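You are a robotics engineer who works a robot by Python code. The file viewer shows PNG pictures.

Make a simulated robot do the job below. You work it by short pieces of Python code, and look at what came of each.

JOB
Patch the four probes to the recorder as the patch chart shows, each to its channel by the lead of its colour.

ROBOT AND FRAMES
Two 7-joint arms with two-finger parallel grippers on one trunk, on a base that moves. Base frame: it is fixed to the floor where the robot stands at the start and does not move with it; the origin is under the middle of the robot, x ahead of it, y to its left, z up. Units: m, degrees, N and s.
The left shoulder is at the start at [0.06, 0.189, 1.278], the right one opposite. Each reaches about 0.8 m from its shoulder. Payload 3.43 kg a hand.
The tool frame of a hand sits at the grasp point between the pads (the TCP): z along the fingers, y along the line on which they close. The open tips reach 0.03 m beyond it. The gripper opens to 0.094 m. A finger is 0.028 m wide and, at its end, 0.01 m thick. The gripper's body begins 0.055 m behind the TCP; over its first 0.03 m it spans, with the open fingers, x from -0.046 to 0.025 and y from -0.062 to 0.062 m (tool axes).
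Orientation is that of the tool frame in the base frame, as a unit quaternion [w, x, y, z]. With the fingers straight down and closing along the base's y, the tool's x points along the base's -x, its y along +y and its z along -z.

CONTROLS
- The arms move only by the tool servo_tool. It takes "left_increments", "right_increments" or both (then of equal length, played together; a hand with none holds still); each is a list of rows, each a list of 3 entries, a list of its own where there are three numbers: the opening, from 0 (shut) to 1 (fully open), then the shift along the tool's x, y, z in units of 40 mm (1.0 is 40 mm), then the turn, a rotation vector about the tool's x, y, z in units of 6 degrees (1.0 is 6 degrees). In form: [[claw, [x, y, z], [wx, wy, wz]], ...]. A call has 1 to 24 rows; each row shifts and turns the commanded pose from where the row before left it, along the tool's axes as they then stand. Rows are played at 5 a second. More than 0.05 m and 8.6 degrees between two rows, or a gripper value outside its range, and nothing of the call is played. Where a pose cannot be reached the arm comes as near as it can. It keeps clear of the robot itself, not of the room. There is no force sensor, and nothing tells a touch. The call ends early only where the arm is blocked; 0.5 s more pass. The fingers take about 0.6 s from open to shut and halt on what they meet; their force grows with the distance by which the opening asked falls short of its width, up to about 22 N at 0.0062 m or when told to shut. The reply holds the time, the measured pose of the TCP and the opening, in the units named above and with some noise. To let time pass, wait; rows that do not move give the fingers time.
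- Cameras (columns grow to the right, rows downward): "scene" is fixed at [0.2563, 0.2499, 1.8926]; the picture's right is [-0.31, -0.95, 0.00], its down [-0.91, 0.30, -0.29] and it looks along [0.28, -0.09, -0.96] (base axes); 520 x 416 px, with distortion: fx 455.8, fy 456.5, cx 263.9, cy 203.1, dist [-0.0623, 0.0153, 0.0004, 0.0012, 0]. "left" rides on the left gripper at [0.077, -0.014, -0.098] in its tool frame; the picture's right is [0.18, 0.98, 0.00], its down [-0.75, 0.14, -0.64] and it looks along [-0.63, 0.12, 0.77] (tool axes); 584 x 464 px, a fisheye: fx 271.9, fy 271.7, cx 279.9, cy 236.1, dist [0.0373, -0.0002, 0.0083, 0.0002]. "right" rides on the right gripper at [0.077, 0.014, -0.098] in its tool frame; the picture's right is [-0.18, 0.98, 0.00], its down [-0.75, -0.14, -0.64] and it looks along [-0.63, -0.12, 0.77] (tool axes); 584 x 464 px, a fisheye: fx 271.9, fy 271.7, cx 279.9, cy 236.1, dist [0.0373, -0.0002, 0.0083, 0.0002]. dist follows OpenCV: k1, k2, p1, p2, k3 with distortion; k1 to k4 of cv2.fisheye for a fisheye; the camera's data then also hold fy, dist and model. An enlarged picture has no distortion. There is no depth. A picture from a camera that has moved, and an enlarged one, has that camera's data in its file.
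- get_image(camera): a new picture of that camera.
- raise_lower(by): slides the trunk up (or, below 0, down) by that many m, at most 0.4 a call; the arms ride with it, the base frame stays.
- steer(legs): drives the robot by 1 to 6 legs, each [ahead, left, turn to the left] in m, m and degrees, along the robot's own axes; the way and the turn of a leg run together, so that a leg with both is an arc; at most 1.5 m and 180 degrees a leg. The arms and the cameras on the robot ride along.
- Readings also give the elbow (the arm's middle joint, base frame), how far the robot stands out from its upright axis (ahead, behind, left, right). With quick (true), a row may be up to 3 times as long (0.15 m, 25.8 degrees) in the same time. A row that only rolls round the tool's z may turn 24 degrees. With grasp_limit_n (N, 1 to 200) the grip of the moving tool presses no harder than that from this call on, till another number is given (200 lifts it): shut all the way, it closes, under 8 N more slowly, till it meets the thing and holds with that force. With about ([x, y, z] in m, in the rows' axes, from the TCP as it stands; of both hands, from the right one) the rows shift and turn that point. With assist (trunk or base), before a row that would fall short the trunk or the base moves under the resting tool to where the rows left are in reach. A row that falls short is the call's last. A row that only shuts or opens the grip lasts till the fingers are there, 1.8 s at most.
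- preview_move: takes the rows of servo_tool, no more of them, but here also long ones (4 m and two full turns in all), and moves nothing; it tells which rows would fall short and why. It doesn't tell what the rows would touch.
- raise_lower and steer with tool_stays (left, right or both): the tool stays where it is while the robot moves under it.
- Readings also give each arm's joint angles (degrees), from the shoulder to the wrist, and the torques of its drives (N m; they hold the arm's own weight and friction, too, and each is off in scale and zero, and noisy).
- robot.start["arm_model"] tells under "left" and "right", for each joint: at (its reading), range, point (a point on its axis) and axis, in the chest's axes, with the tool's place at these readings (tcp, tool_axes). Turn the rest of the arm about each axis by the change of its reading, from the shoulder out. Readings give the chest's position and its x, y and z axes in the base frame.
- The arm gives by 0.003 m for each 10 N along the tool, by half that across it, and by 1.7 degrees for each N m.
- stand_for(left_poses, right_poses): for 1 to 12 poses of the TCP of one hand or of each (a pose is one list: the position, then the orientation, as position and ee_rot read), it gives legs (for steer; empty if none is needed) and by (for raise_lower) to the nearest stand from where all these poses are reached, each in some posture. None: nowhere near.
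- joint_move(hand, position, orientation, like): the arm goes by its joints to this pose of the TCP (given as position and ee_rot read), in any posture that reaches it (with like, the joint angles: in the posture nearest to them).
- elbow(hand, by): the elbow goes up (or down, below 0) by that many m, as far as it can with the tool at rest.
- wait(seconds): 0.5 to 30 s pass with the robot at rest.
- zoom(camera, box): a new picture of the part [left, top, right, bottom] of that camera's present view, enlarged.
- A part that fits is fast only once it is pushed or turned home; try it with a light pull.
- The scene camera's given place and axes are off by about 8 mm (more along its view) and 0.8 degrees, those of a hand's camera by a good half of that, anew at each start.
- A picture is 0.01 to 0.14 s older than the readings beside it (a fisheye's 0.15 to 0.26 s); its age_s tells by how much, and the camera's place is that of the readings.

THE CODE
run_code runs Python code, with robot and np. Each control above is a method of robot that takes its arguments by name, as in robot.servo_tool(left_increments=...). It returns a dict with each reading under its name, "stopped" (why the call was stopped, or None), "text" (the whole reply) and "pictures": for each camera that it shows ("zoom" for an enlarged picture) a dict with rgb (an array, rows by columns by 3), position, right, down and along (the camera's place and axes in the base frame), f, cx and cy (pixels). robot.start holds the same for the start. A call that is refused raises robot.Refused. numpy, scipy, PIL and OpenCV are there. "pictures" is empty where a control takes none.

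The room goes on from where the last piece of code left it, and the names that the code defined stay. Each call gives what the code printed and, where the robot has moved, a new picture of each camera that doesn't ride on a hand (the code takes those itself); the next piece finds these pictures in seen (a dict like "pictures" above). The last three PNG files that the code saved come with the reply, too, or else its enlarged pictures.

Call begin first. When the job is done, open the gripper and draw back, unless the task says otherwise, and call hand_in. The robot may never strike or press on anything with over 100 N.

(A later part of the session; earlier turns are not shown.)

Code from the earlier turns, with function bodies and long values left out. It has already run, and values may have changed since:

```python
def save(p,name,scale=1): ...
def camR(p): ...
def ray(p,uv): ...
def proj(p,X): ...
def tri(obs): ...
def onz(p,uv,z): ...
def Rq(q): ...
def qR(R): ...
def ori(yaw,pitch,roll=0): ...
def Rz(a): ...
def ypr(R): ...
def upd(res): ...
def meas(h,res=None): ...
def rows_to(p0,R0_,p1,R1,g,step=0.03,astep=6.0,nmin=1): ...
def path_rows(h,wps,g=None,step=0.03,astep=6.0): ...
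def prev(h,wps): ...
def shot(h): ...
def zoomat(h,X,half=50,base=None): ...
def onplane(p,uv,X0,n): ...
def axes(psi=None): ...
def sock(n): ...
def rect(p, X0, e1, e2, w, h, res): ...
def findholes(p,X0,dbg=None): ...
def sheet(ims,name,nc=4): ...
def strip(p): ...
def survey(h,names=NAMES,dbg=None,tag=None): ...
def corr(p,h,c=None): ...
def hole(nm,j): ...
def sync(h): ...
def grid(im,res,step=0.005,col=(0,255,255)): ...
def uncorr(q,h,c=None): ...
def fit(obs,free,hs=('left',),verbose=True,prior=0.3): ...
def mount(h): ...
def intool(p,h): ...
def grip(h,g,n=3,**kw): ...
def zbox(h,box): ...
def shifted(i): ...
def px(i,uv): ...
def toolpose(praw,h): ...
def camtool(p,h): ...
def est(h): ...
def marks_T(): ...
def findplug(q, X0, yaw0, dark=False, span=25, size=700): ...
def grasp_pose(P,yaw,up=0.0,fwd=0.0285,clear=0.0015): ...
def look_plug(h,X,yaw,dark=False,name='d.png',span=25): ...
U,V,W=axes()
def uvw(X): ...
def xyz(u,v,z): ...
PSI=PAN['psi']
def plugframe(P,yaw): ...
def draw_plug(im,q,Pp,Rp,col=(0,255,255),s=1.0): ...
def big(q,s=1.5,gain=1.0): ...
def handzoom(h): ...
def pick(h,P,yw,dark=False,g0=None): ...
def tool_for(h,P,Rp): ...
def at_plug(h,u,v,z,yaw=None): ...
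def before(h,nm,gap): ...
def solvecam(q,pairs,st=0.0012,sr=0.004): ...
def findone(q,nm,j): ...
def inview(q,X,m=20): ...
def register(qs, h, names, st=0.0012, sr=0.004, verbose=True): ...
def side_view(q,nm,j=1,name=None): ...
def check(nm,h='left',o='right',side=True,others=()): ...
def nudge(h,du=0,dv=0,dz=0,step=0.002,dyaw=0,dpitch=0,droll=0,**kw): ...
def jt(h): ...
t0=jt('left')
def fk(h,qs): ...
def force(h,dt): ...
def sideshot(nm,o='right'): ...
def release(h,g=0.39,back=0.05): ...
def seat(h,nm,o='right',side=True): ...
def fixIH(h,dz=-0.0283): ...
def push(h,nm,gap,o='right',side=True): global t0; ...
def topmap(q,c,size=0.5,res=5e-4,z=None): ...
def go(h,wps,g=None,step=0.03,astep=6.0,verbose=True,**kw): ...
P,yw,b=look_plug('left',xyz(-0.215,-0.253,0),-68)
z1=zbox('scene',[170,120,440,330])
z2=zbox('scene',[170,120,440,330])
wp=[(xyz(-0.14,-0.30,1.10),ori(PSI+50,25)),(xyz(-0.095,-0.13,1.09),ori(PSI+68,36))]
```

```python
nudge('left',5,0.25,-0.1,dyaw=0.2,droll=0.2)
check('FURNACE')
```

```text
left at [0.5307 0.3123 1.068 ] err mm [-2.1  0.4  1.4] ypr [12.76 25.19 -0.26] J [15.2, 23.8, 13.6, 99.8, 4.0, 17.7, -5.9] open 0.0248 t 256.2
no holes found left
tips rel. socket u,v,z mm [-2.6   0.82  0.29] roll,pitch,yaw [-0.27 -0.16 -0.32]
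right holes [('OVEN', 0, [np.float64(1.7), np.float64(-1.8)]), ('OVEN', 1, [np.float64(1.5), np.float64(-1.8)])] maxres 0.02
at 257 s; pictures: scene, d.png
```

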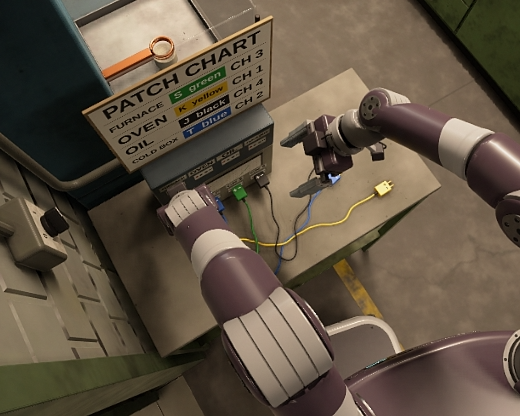

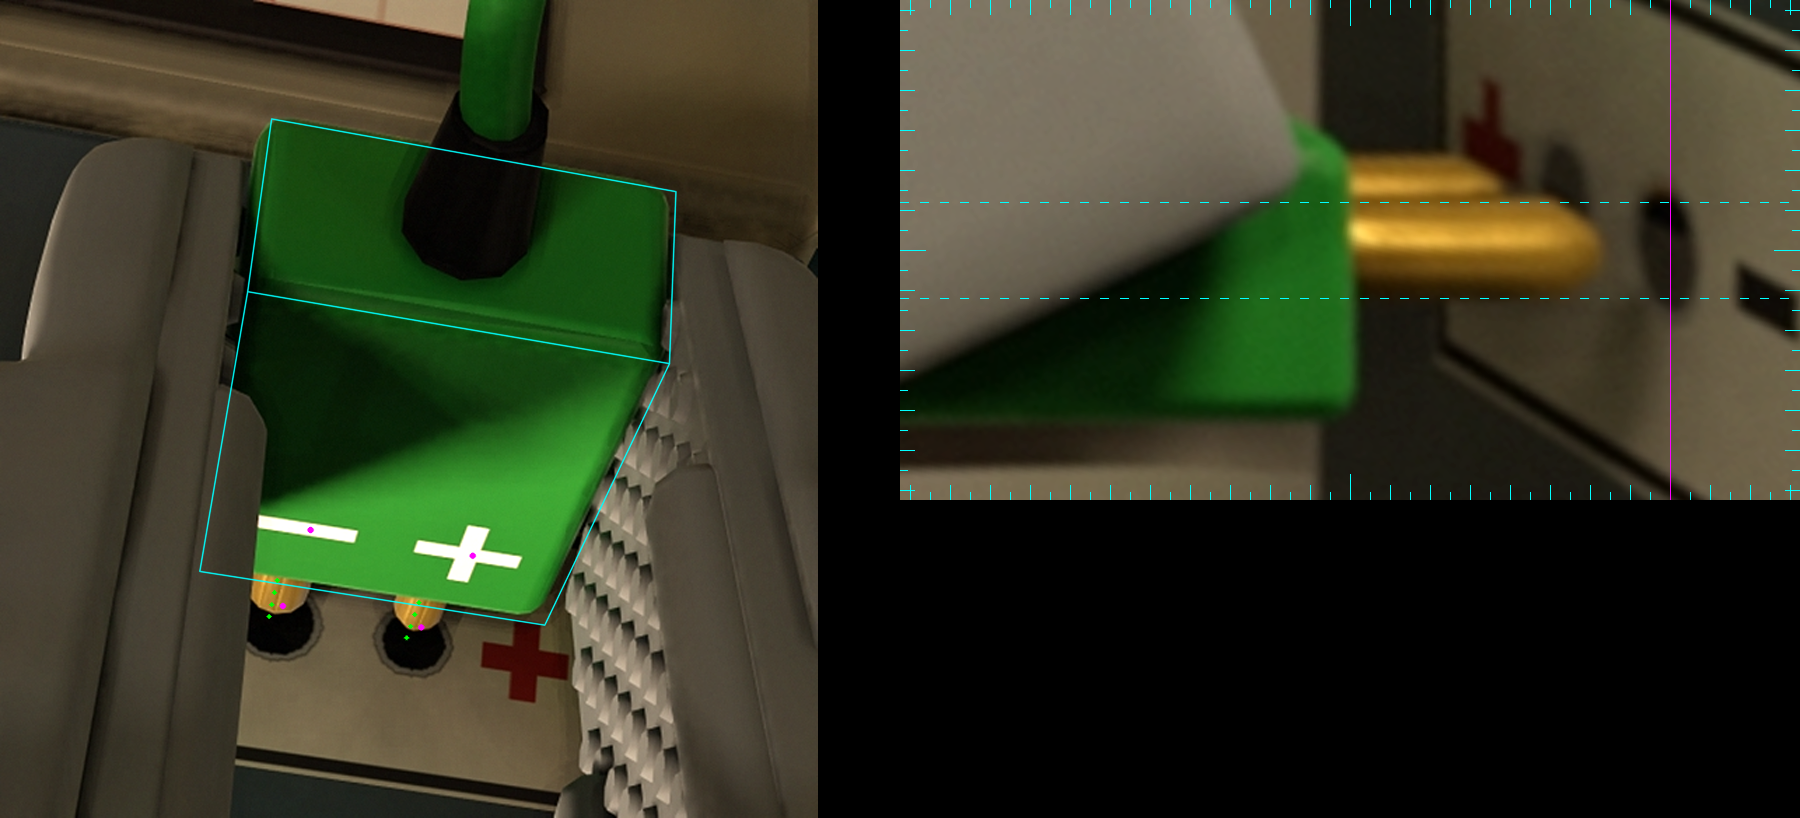

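```python
nudge('left',0,0,-0.15)
push('left','FURNACE',3.2)
```

```text
left at [0.5304 0.3122 1.0679] err mm [-1.1 -0.2  0.5] ypr [12.76 25.19 -0.26] J [15.2, 23.8, 13.6, 99.9, 4.0, 17.7, -5.9] open 0.0248 t 257.0
cmd depth 3.0 read depth 2.7 [ 1.1 -0.3 -0.3]
cmd depth 6.0 read depth 4.7 [ 1.9 -0.3 -0.1]
cmd depth 10.0 read depth 8.1 [ 2.  -0.9  0.5]
cmd depth 14.0 read depth 11.8 [ 8.5 -0.6 -2.5]
cmd depth 16.0 read depth 11.9 [10.  -0.6 -2.1]
cmd depth 18.0 read depth 15.4 [ 8.  -1.3 -1.1]
cmd depth 20.0 read depth 15.6 [10.9 -1.3 -0.5]
cmd depth 22.0 read depth 15.7 [13.9 -0.5  0.1]
at 268 s; pictures: scene, d.png
```

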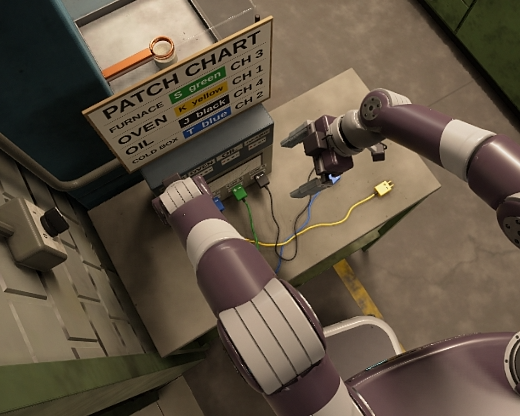

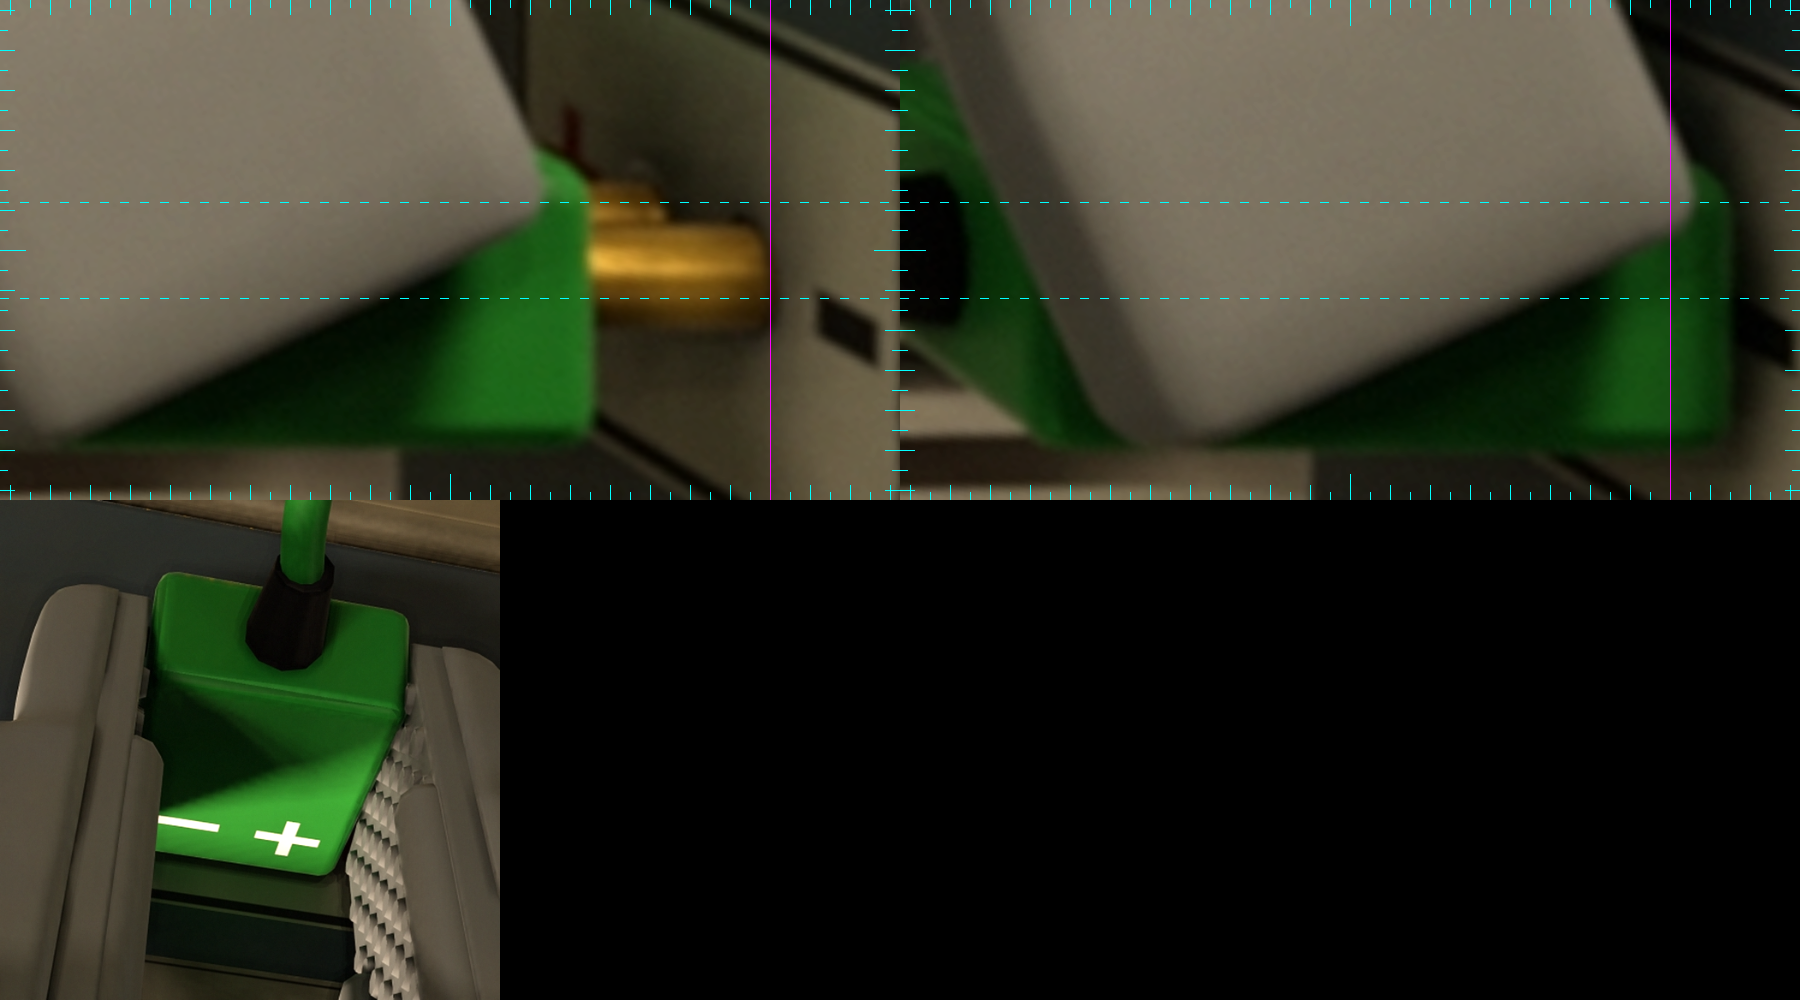

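```python
def seat(h,nm,o='right',side=True,first=2):
    ims=[]
    for d in (first,-6-first,-3):
        if d: nudge(h,d,0,0,verbose=False)
        upd(robot.wait(seconds=0.5)); print(d,force(h,jt(h)-t0),uvw(meas(h)[0]))
        if d>=-3: ims.append(sideshot(nm,o) if side else big(handzoom(h),1,1.5))
    nudge(h,3,0,0,verbose=False); return ims
ims=seat('left','FURNACE',first=0)
release('left')
upd(robot.wait(seconds=0.5)); br=shot('right'); zr=zoomat('right',sock('FURNACE')-U*0.02,48,corr(br,'right'))
sheet(ims+[big(zr,1,1.3),big(br,1.25,1.2)],'d.png',2)
def park_right():
    sync('right'); go('right',[(xyz(-0.14,-0.32,1.11),ori(PSI+50,25)),(np.array([0.38,-0.42,1.10]),ori(0,0))])
park_right()
Pk=xyz(-0.0235,-0.302,0)
wp=[(xyz(-0.10,-0.08,1.11),ori(-25,20)),(xyz(-0.07,-0.24,1.0),ori(-62,25)),grasp_pose(Pk,-65,up=0.05)]
print(prev('left',wp+[grasp_pose(Pk,-65)]))
```

```text
0 [14.2 -0.5 -0.1] [-0.0318  0.0929  1.0682]
-6 [ 4.4 -1.4 -1.8] [-0.0321  0.0928  1.0677]
-3 [-3.4 -0.4 -0.7] [-0.0321  0.0945  1.0677]
left at [0.5097 0.3065 1.1135] err mm [-0.4 -0.1  1.2] ypr [13.22 25.13  0.23] J [15.0, 16.5, 12.0, 103.4, 1.9, 22.9, -3.5] open 0.0372 t 274.5
right at [ 0.3797 -0.4195  1.101 ] err mm [-0.3  0.5  1. ] ypr [ 0.11 -0.11  0.  ] J [35.8, 14.5, 19.8, 93.3, -0.1, 52.4, -35.9] open 0.0941 t 279.8
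every row is in reach
at 280 s; pictures: scene, d.png
```

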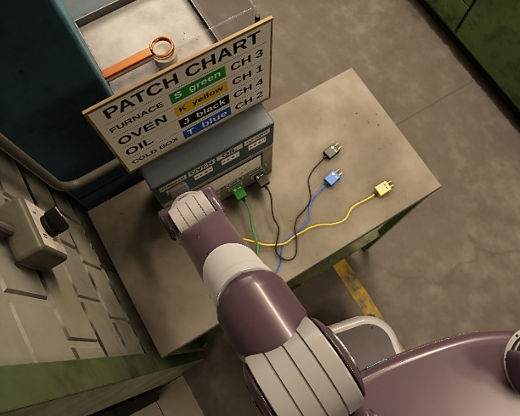

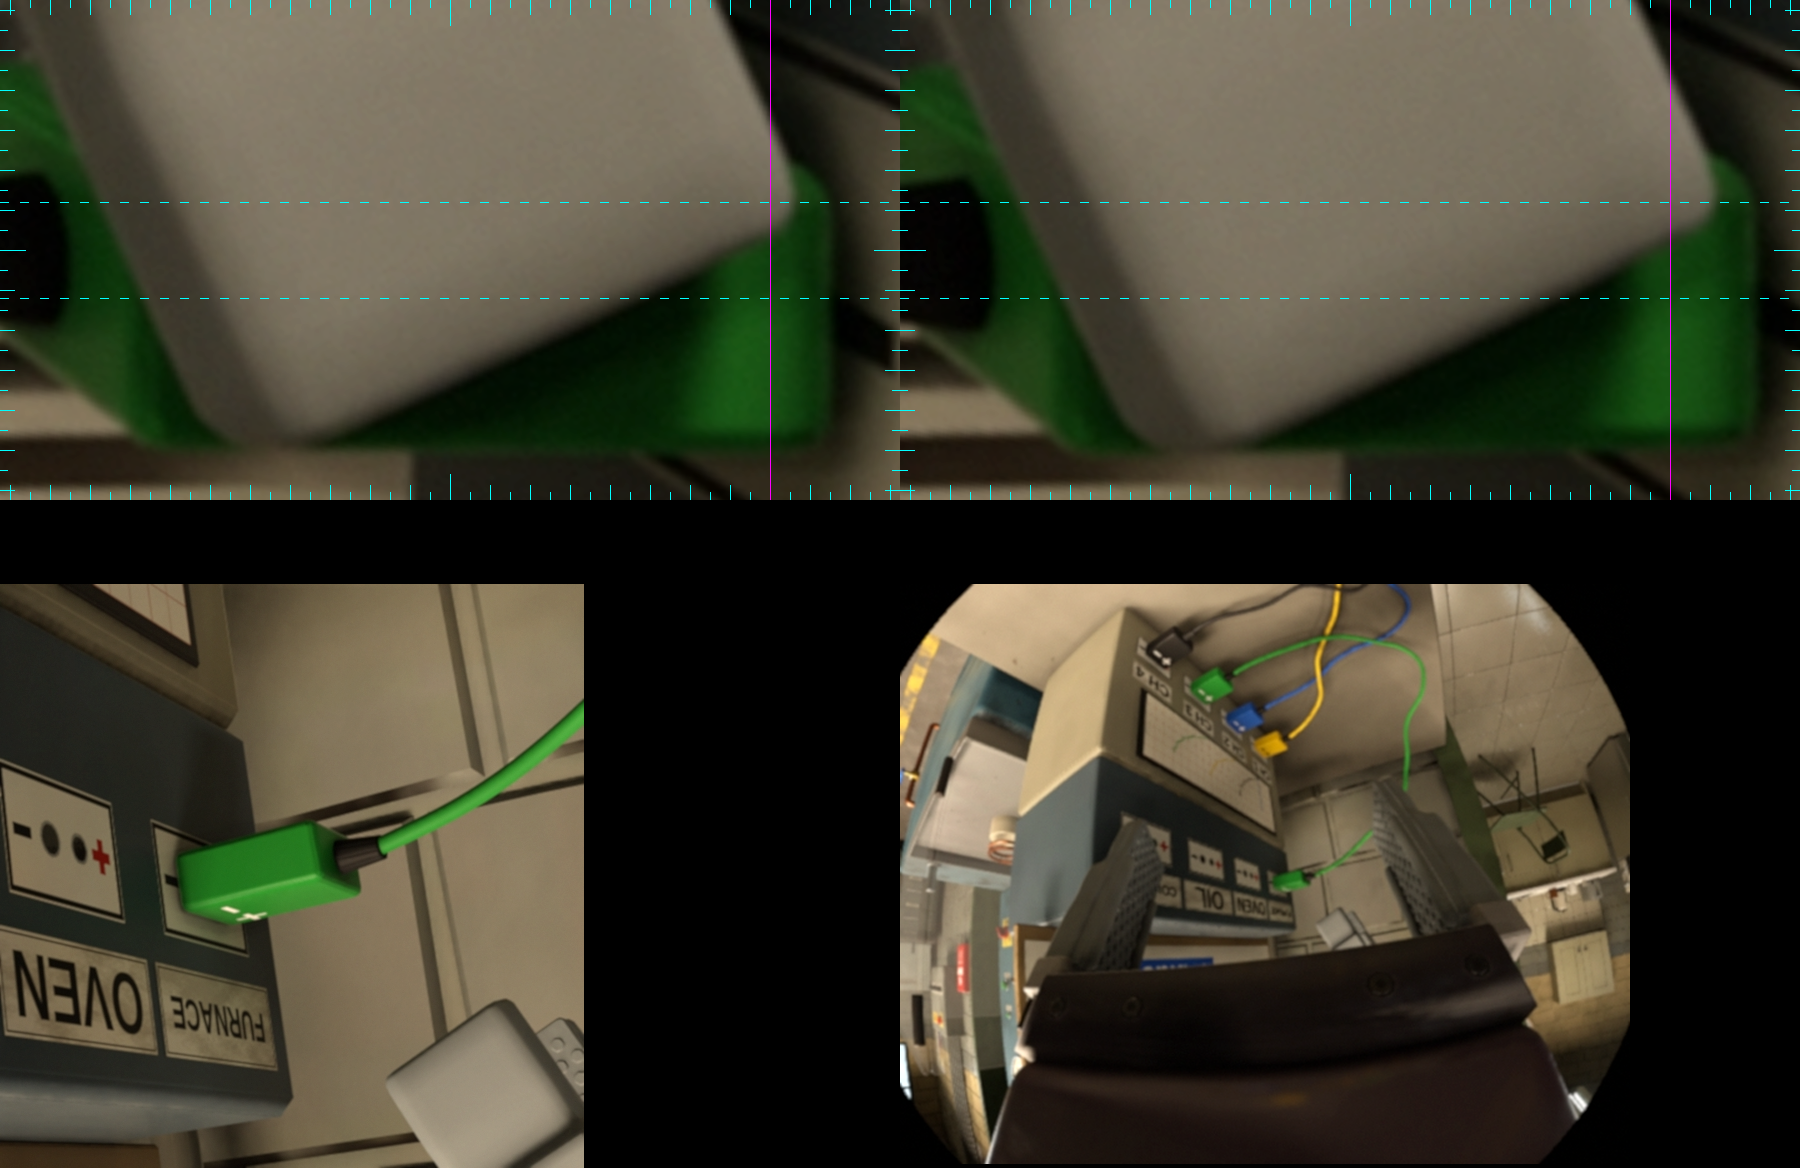

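```python
go('left',wp)
P,yw,b=look_plug('left',xyz(-0.025,-0.294,0),-65); print(uvw(P)); save(zbox('scene',[170,100,440,310]),'z1.png',2)
```

```text
left at [ 0.635  -0.0441  0.9085] err mm [ 2.3 -1.7  3.3] ypr [-64.91  24.93  -0.02] J [-15.9, 73.5, 5.6, 45.3, 28.5, 42.1, -68.1] open 0.0372 t 284.6
plug [ 0.6405 -0.0712  0.8272] -67.75 0.969
[-0.0283 -0.304   0.8272]
at 285 s; pictures: scene, d.png, z1.png
```

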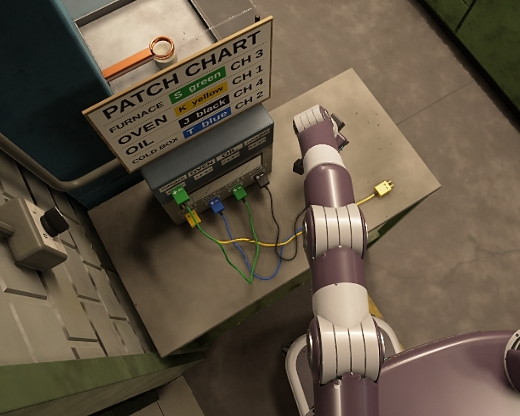

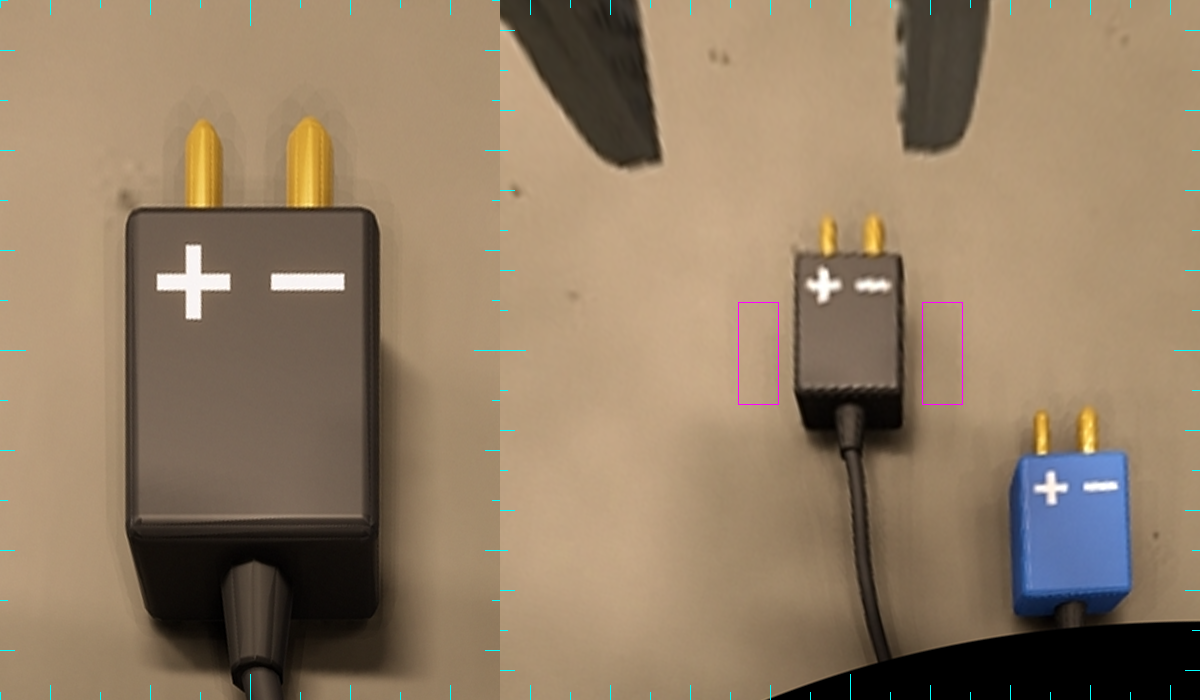

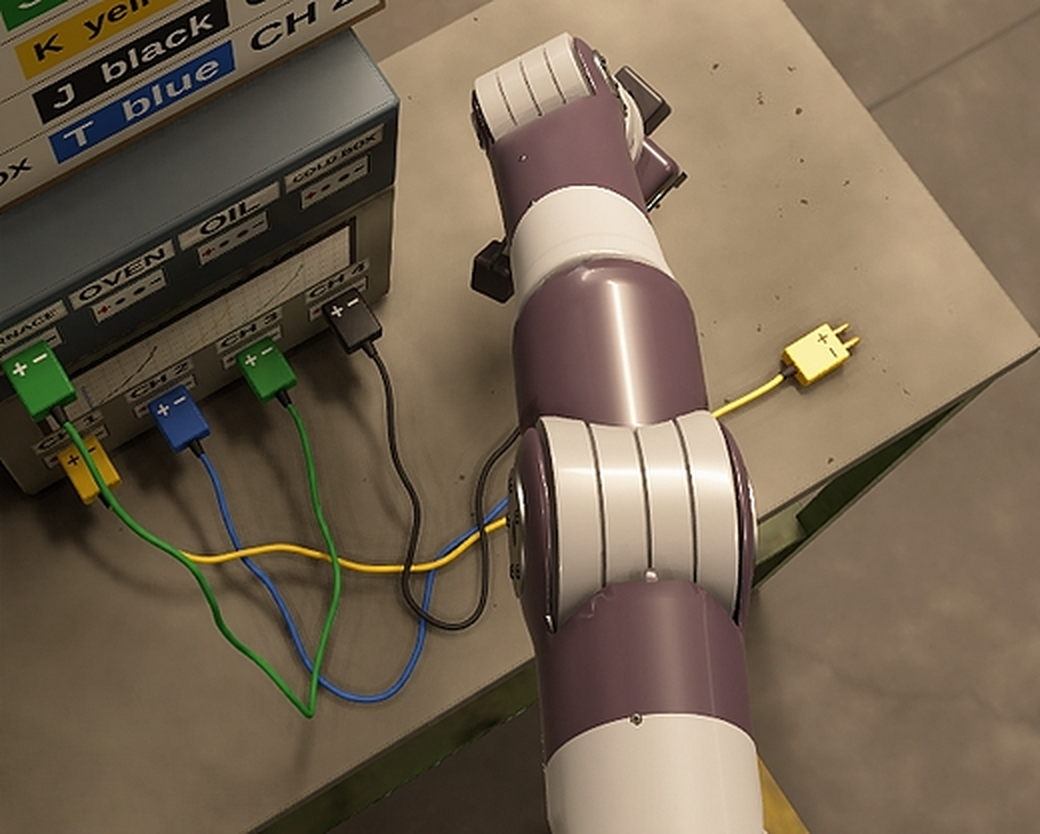

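```python
z0,z1=pick('left',P,yw); fixIH('left',-0.0283)
```

```text
left at [ 0.626  -0.0438  0.8618] err mm [-3.7  1.  -1.4] ypr [-67.51  24.91   0.13] J [-15.9, 78.7, 6.8, 42.3, 30.7, 40.1, -73.4] open 0.0372 t 286.4
again [ 0.639  -0.0708  0.8272] -67.5 0.976
left at [ 0.6271 -0.043   0.8565] err mm [-1.   1.5  1.3] ypr [-68.03  25.45   0.31] J [-15.7, 80.4, 6.5, 40.8, 31.6, 40.4, -74.7] open 0.0372 t 288.0
tcp [ 0.6278 -0.0436  0.8547] [-68.1713  25.4862   0.1713]
opening 0.0253
gripped [ 0.6372 -0.0726  0.8272] -68.5 0.959
in hand (array([-0.014 , -0.0006,  0.0374]), array([[-0.9028, -0.0064, -0.43  ],
       [-0.0076,  1.    ,  0.001 ],
       [ 0.43  ,  0.0042, -0.9028]]))
left at [ 0.6274 -0.0439  0.8755] err mm [0.4 1.9 0.5] ypr [-68.14  25.5    0.24] J [-15.8, 76.8, 7.2, 43.3, 31.2, 40.7, -74.1] open 0.0253 t 291.4
in hand [-0.0145 -0.0001  0.0383]
at 292 s; pictures: scene, d.png
```

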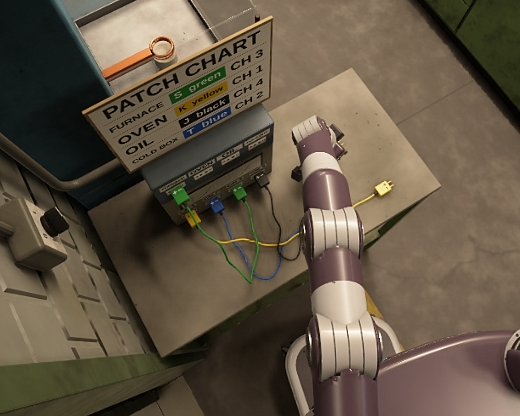

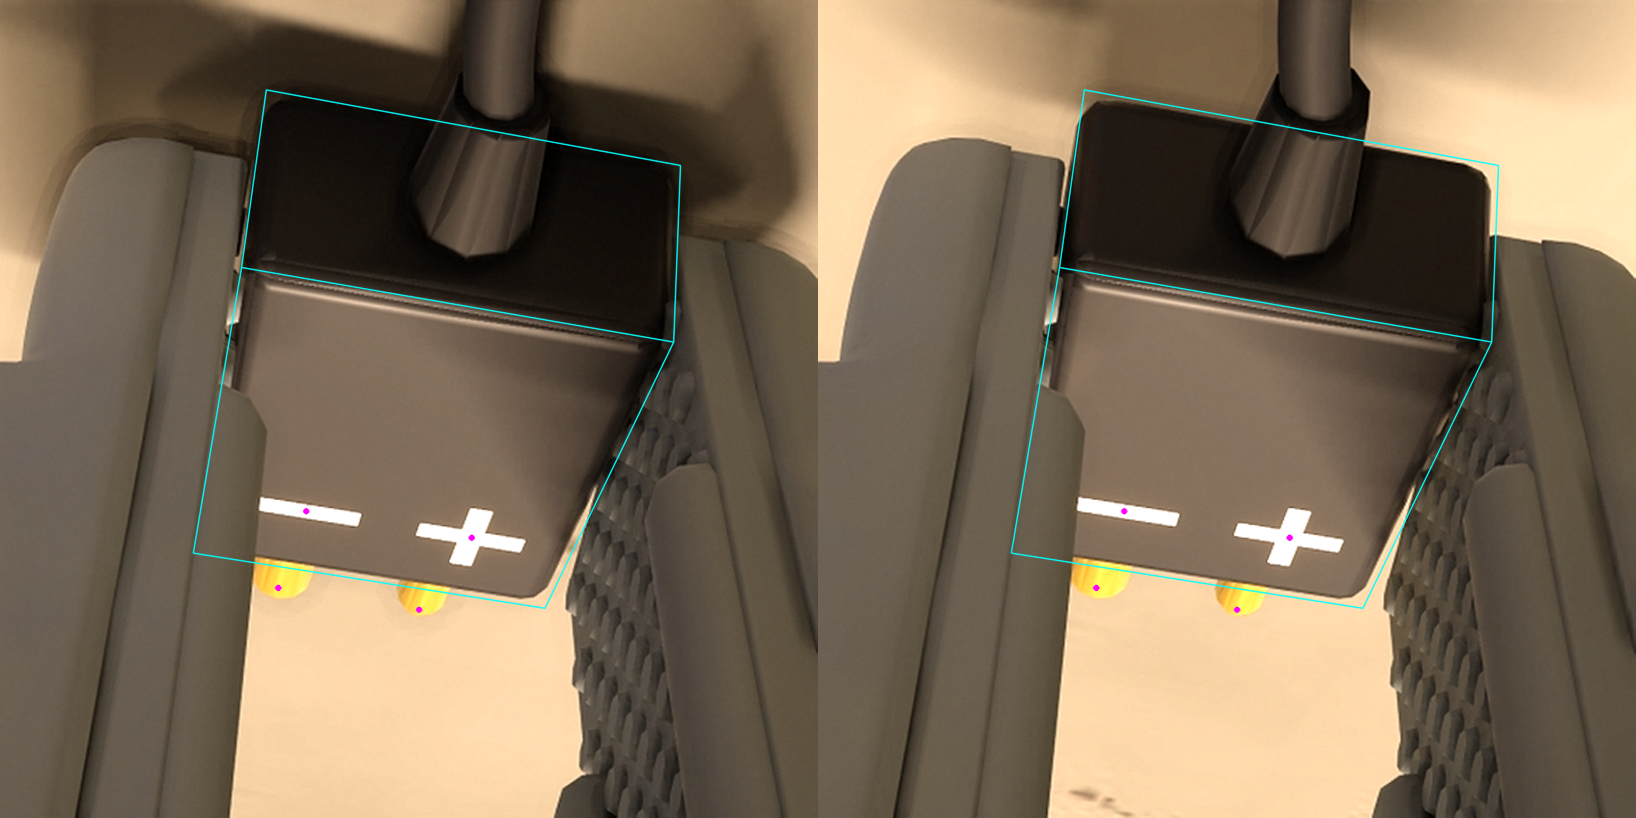

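```python
go('left',[at_plug('left',-0.04,-0.29,0.93,-60),at_plug('left',-0.075,-0.19,1.03,-32),at_plug('left',-0.06,-0.07,1.045,0),before('left','OIL',0.035)],step=0.014,astep=3.5)
z1=zbox('scene',[170,120,440,330])
def obs_right(v,z=1.10):
    sync('right'); wp=[(xyz(-0.13,-0.36,1.11),ori(PSI+50,25)),(xyz(-0.075,v,z),ori(PSI+70,36))]; t=prev('right',wp); print(t)
    if 'every row' in t: go('right',wp)
obs_right(-0.21)
go('left',[before('left','OIL',0.0148+0.007)],step=0.005)
check('OIL',others=['OVEN']); save(z1,'z1.png',1.6)
```

```text
left at [0.5444 0.1899 1.0687] err mm [0.2 3.3 1.5] ypr [13.21 25.37  0.09] J [-2.7, 23.6, 14.8, 99.2, -21.3, 18.9, 34.7] open 0.0253 t 299.4
right hand would fall short: row 3 (row 3: joint 6 at its end (1 is at the shoulder); short by 0.006 m and 1.0 degrees; another posture of the arm reaches the last pose; with assist the robot looks for a place from which the rows are in reach)
left at [0.5569 0.1918 1.0683] err mm [-0.2  2.2  1.1] ypr [13.79 25.26  0.09] J [-2.4, 25.8, 13.9, 96.5, -20.1, 20.5, 33.5] open 0.0253 t 300.7
left holes [('OIL', 0, [np.float64(0.9), np.float64(-1.4)]), ('OVEN', 0, [np.float64(1.3), np.float64(-1.4)])] maxres 0.0
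tips rel. socket u,v,z mm [-6.35  1.69  1.15] roll,pitch,yaw [-0.04  0.16  0.44]
no holes found right
at 301 s; pictures: scene, d.png, z1.png
```

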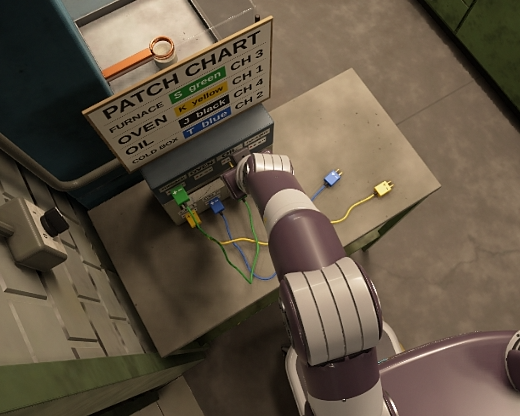

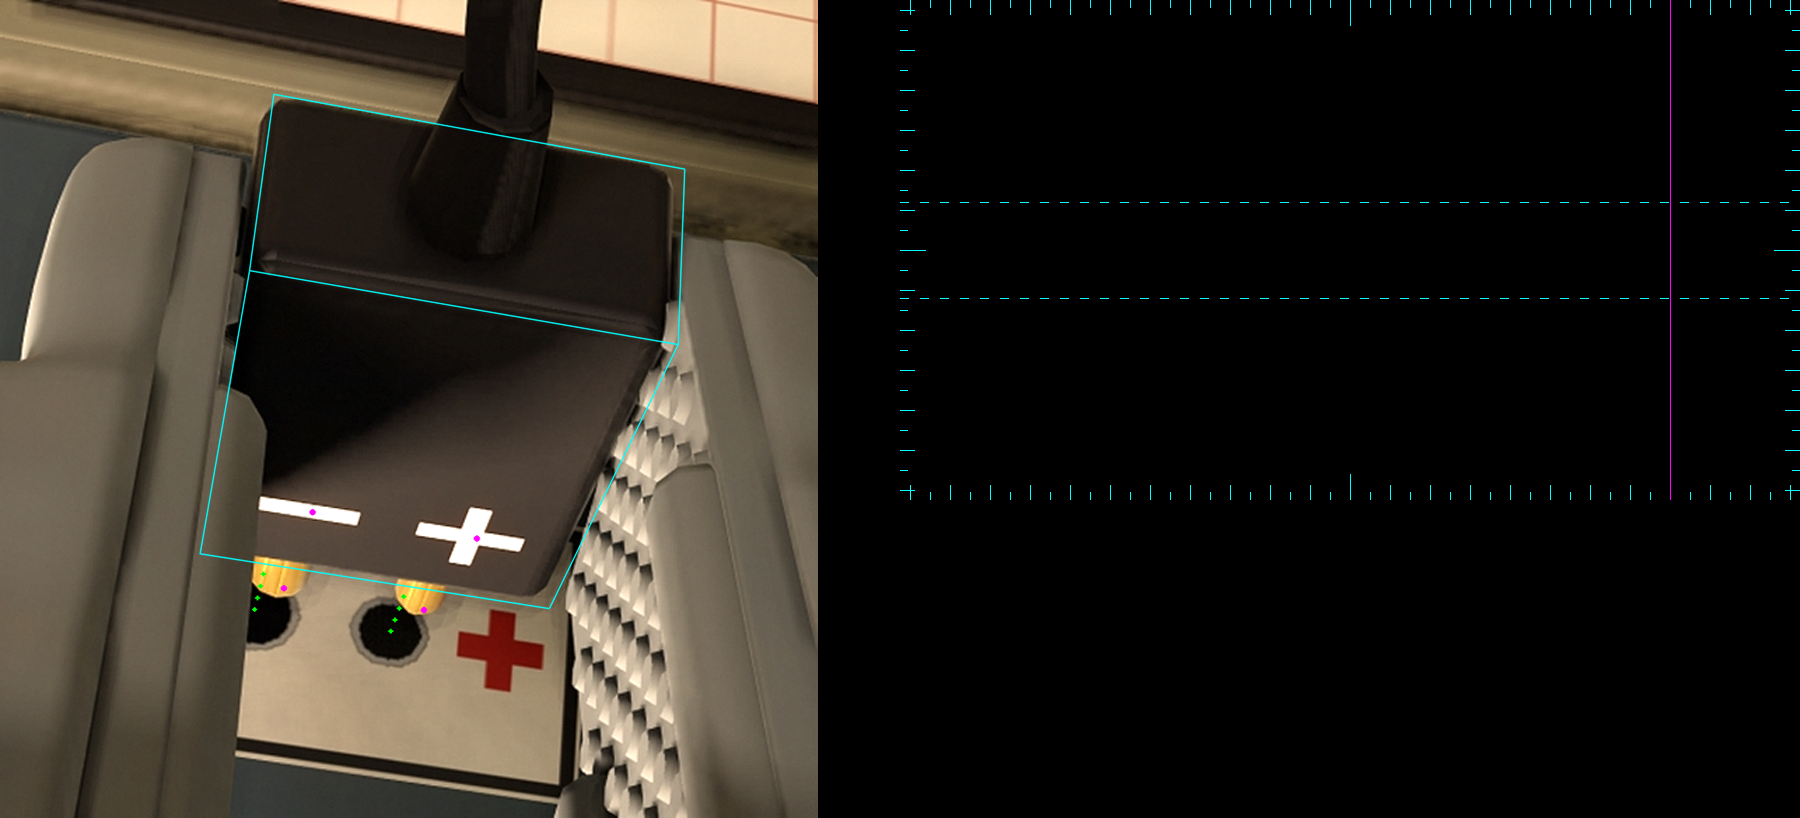

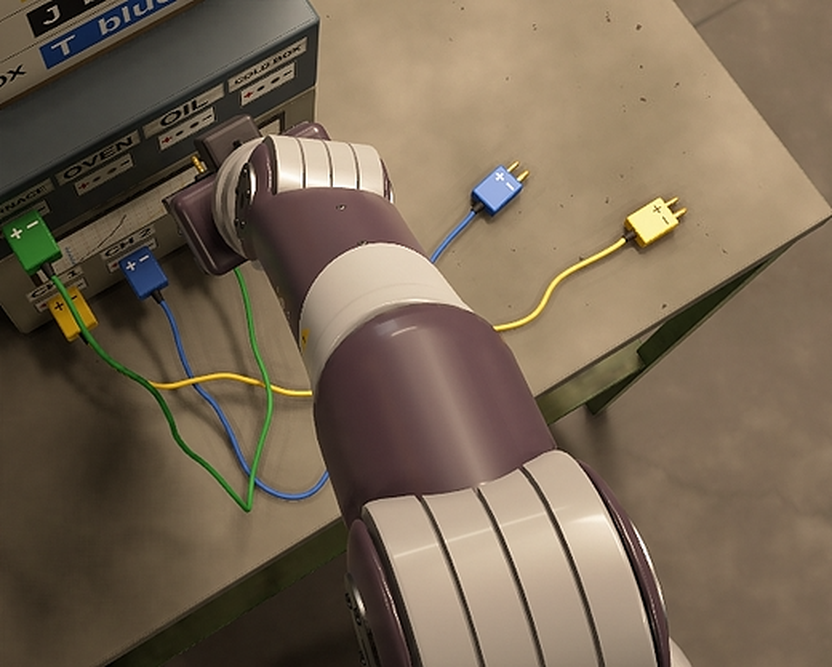

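```python
def obs_right(v,z=1.09):
    sync('right')
    for u,yaw,pit in[(-0.075,64,36),(-0.075,60,38),(-0.07,55,38),(-0.07,50,38)]:
        wp=[(xyz(-0.13,-0.35,1.10),ori(PSI+35,22)),(xyz(u,v,z),ori(PSI+yaw,pit))]; t=prev('right',wp)
        if 'every row' in t: print(u,yaw,pit); go('right',wp); return
    raise RuntimeError(t)
obs_right(-0.20)
nudge('left',0,-1.4,0,dyaw=-0.4)
check('OIL',others=['OVEN'])
```

```text
-0.075 64 36
right at [0.5726 0.0206 1.0894] err mm [ 0.7  0.8 -0.6] ypr [77.09 35.6  -0.38] J [-11.0, 35.2, 21.4, 65.6, 43.5, 50.3, -92.6] open 0.0941 t 305.1
left at [0.5578 0.1911 1.0682] err mm [ 0.   1.1 -0.2] ypr [13.21 25.37  0.09] J [-2.6, 26.0, 13.9, 96.4, -19.8, 20.3, 33.0] open 0.0253 t 306.2
left holes [('OIL', 0, [np.float64(0.6), np.float64(-1.1)]), ('OIL', 1, [np.float64(0.7), np.float64(-0.9)]), ('OVEN', 0, [np.float64(1.0), np.float64(-0.8)])] maxres 0.12
tips rel. socket u,v,z mm [-6.53 -0.23 -0.08] roll,pitch,yaw [-0.14  0.2  -0.09]
right holes [('OIL', 1, [np.float64(3.4), np.float64(-2.3)]), ('COLD', 0, [np.float64(2.5), np.float64(-2.3)]), ('COLD', 1, [np.float64(2.4), np.float64(-2.3)])] maxres 0.01
at 307 s; pictures: scene, d.png
```

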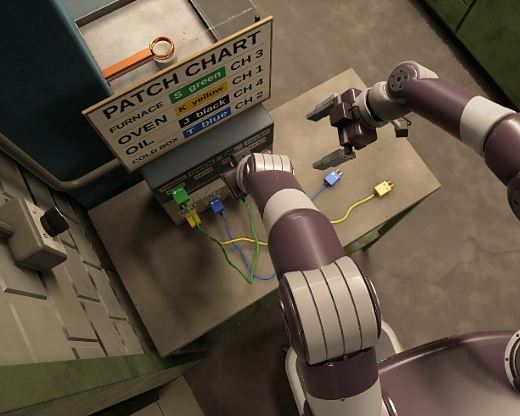

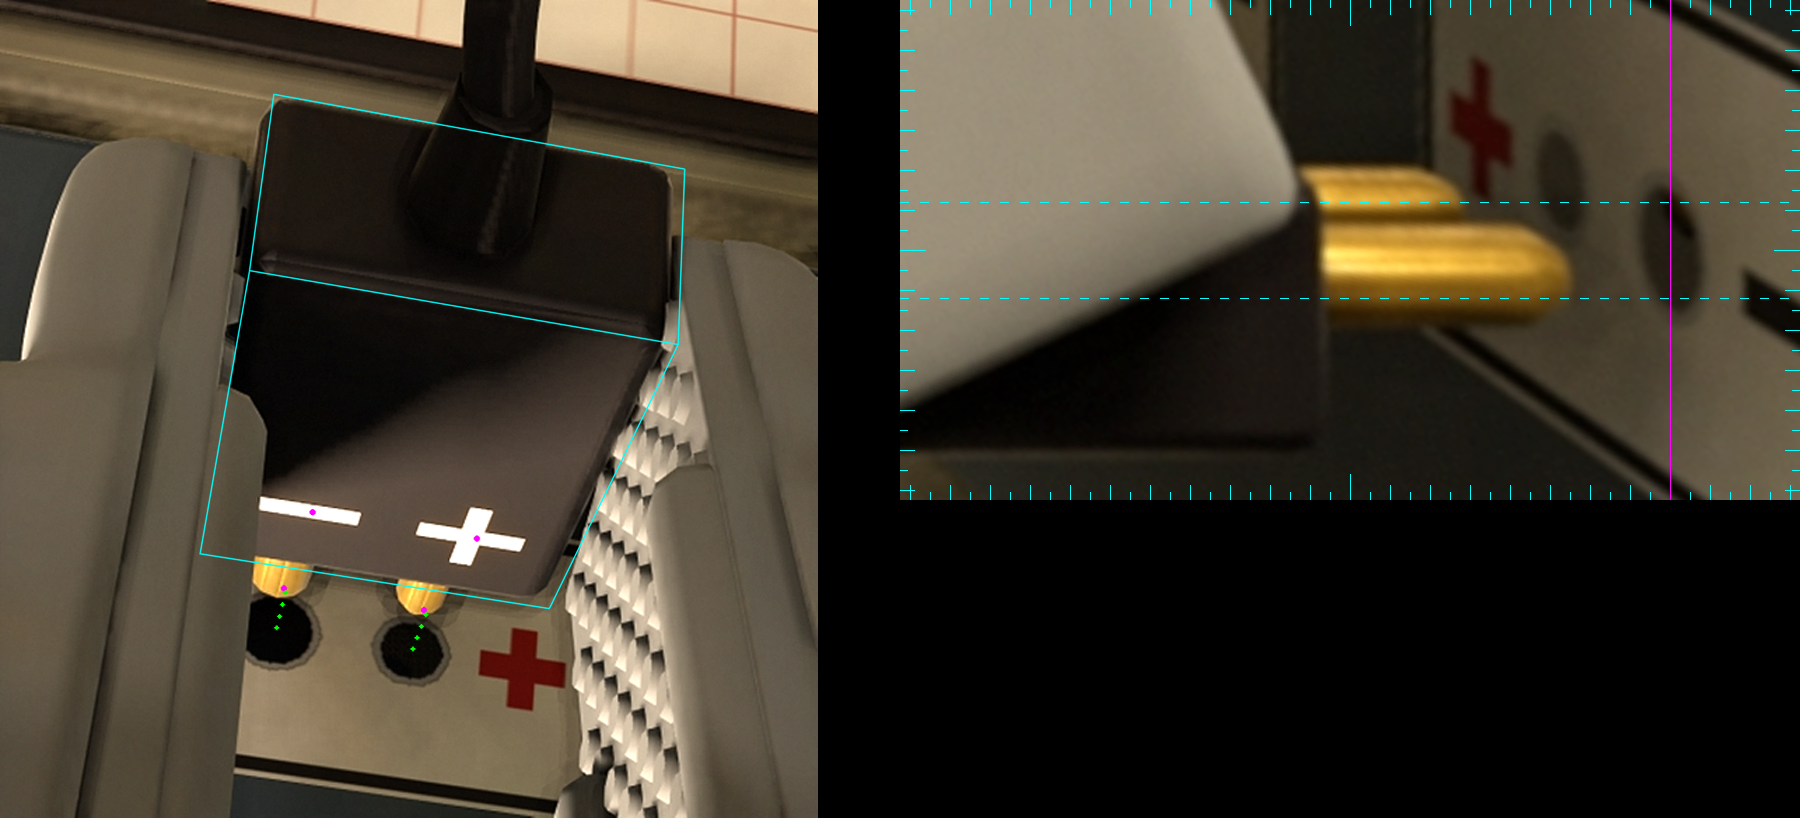

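```python
nudge('left',2.2,0.4,1.15)
check('OIL',others=['OVEN'])
```

```text
left at [0.5587 0.1913 1.0683] err mm [-1.   0.8 -0.1] ypr [13.21 25.37  0.09] J [-2.5, 26.1, 13.6, 96.1, -19.3, 20.7, 32.4] open 0.0253 t 307.3
left holes [('OVEN', 0, [np.float64(0.6), np.float64(-0.7)])] maxres 0.0
tips rel. socket u,v,z mm [-4.68  0.01  1.1 ] roll,pitch,yaw [-0.18  0.14 -0.03]
right holes [('OIL', 1, [np.float64(3.7), np.float64(-2.3)]), ('COLD', 0, [np.float64(2.5), np.float64(-2.2)]), ('COLD', 1, [np.float64(2.3), np.float64(-2.2)])] maxres 0.03
at 308 s; pictures: scene, d.png
```

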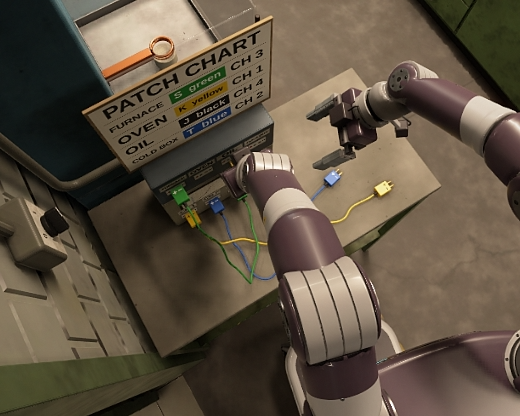

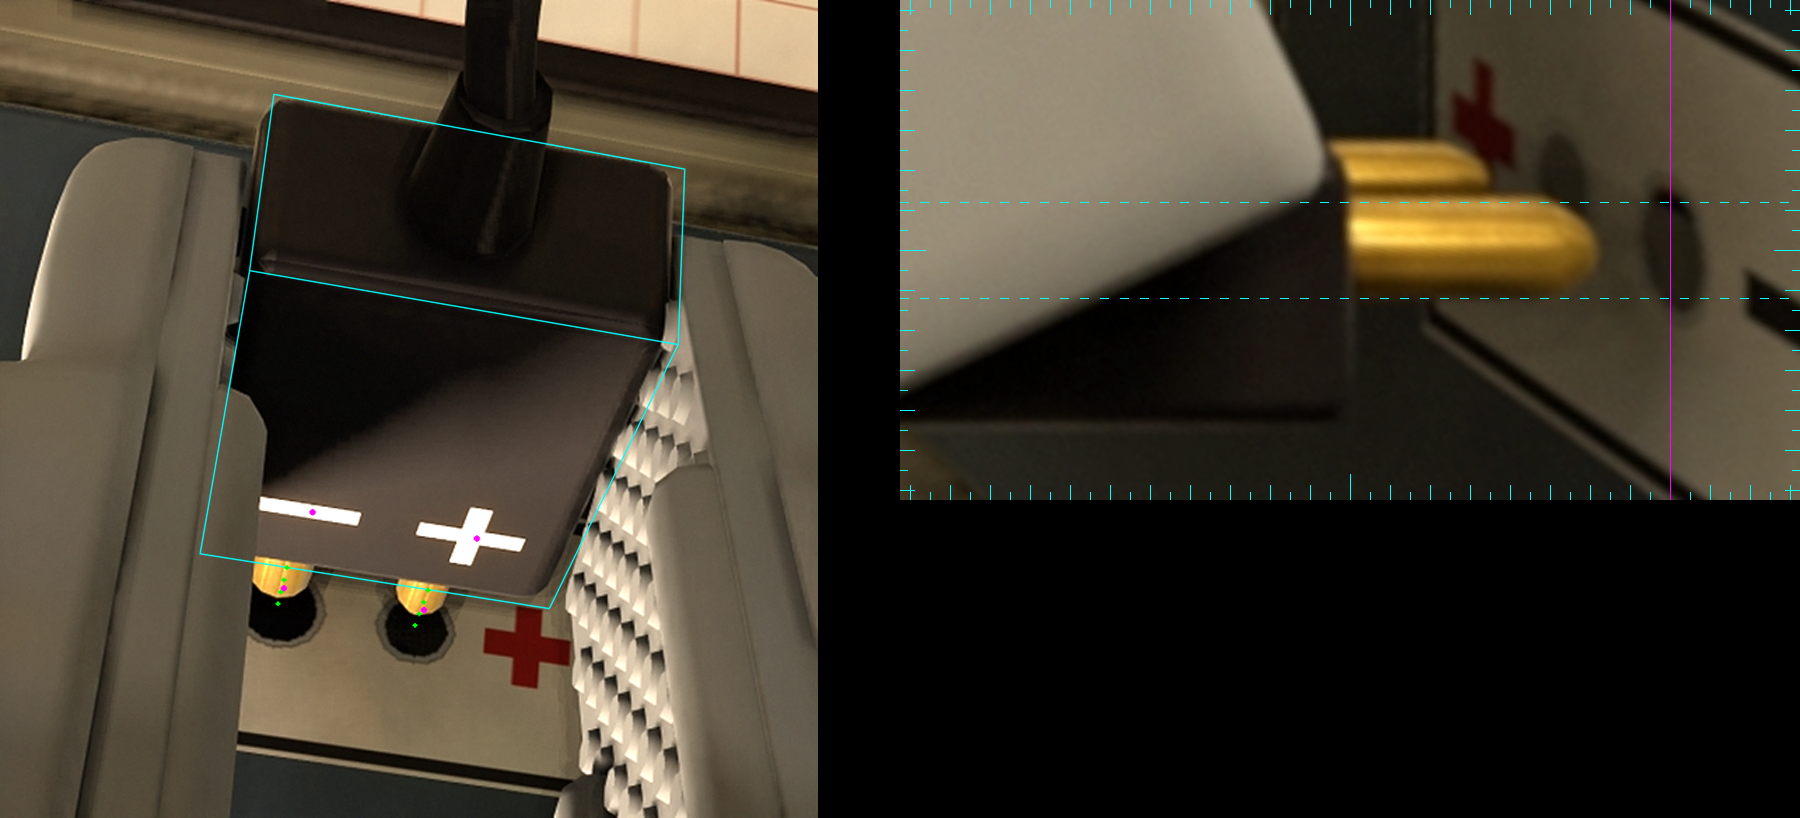

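```python
nudge('left',0,0.15,-0.25)
push('left','OIL',3.7)
```

```text
left at [0.5583 0.1911 1.0693] err mm [-1.1  0.7  1.2] ypr [13.21 25.37  0.09] J [-2.5, 26.1, 13.6, 96.1, -19.2, 20.6, 32.2] open 0.0253 t 308.3
cmd depth 3.0 read depth 3.6 [ 0.  -0.2  0.9]
cmd depth 6.0 read depth 5.0 [ 2.6 -0.6  3. ]
cmd depth 10.0 read depth 8.3 [3.2 0.6 0.7]
cmd depth 14.0 read depth 11.2 [ 7.7 -0.5  0.4]
cmd depth 16.0 read depth 13.2 [6.4 0.1 1.8]
cmd depth 18.0 read depth 15.0 [ 7.4 -0.4  1.2]
cmd depth 20.0 read depth 16.8 [11.   0.2  0.4]
cmd depth 22.0 read depth 16.9 [15.5  0.3  0.2]
at 320 s; pictures: scene, d.png
```

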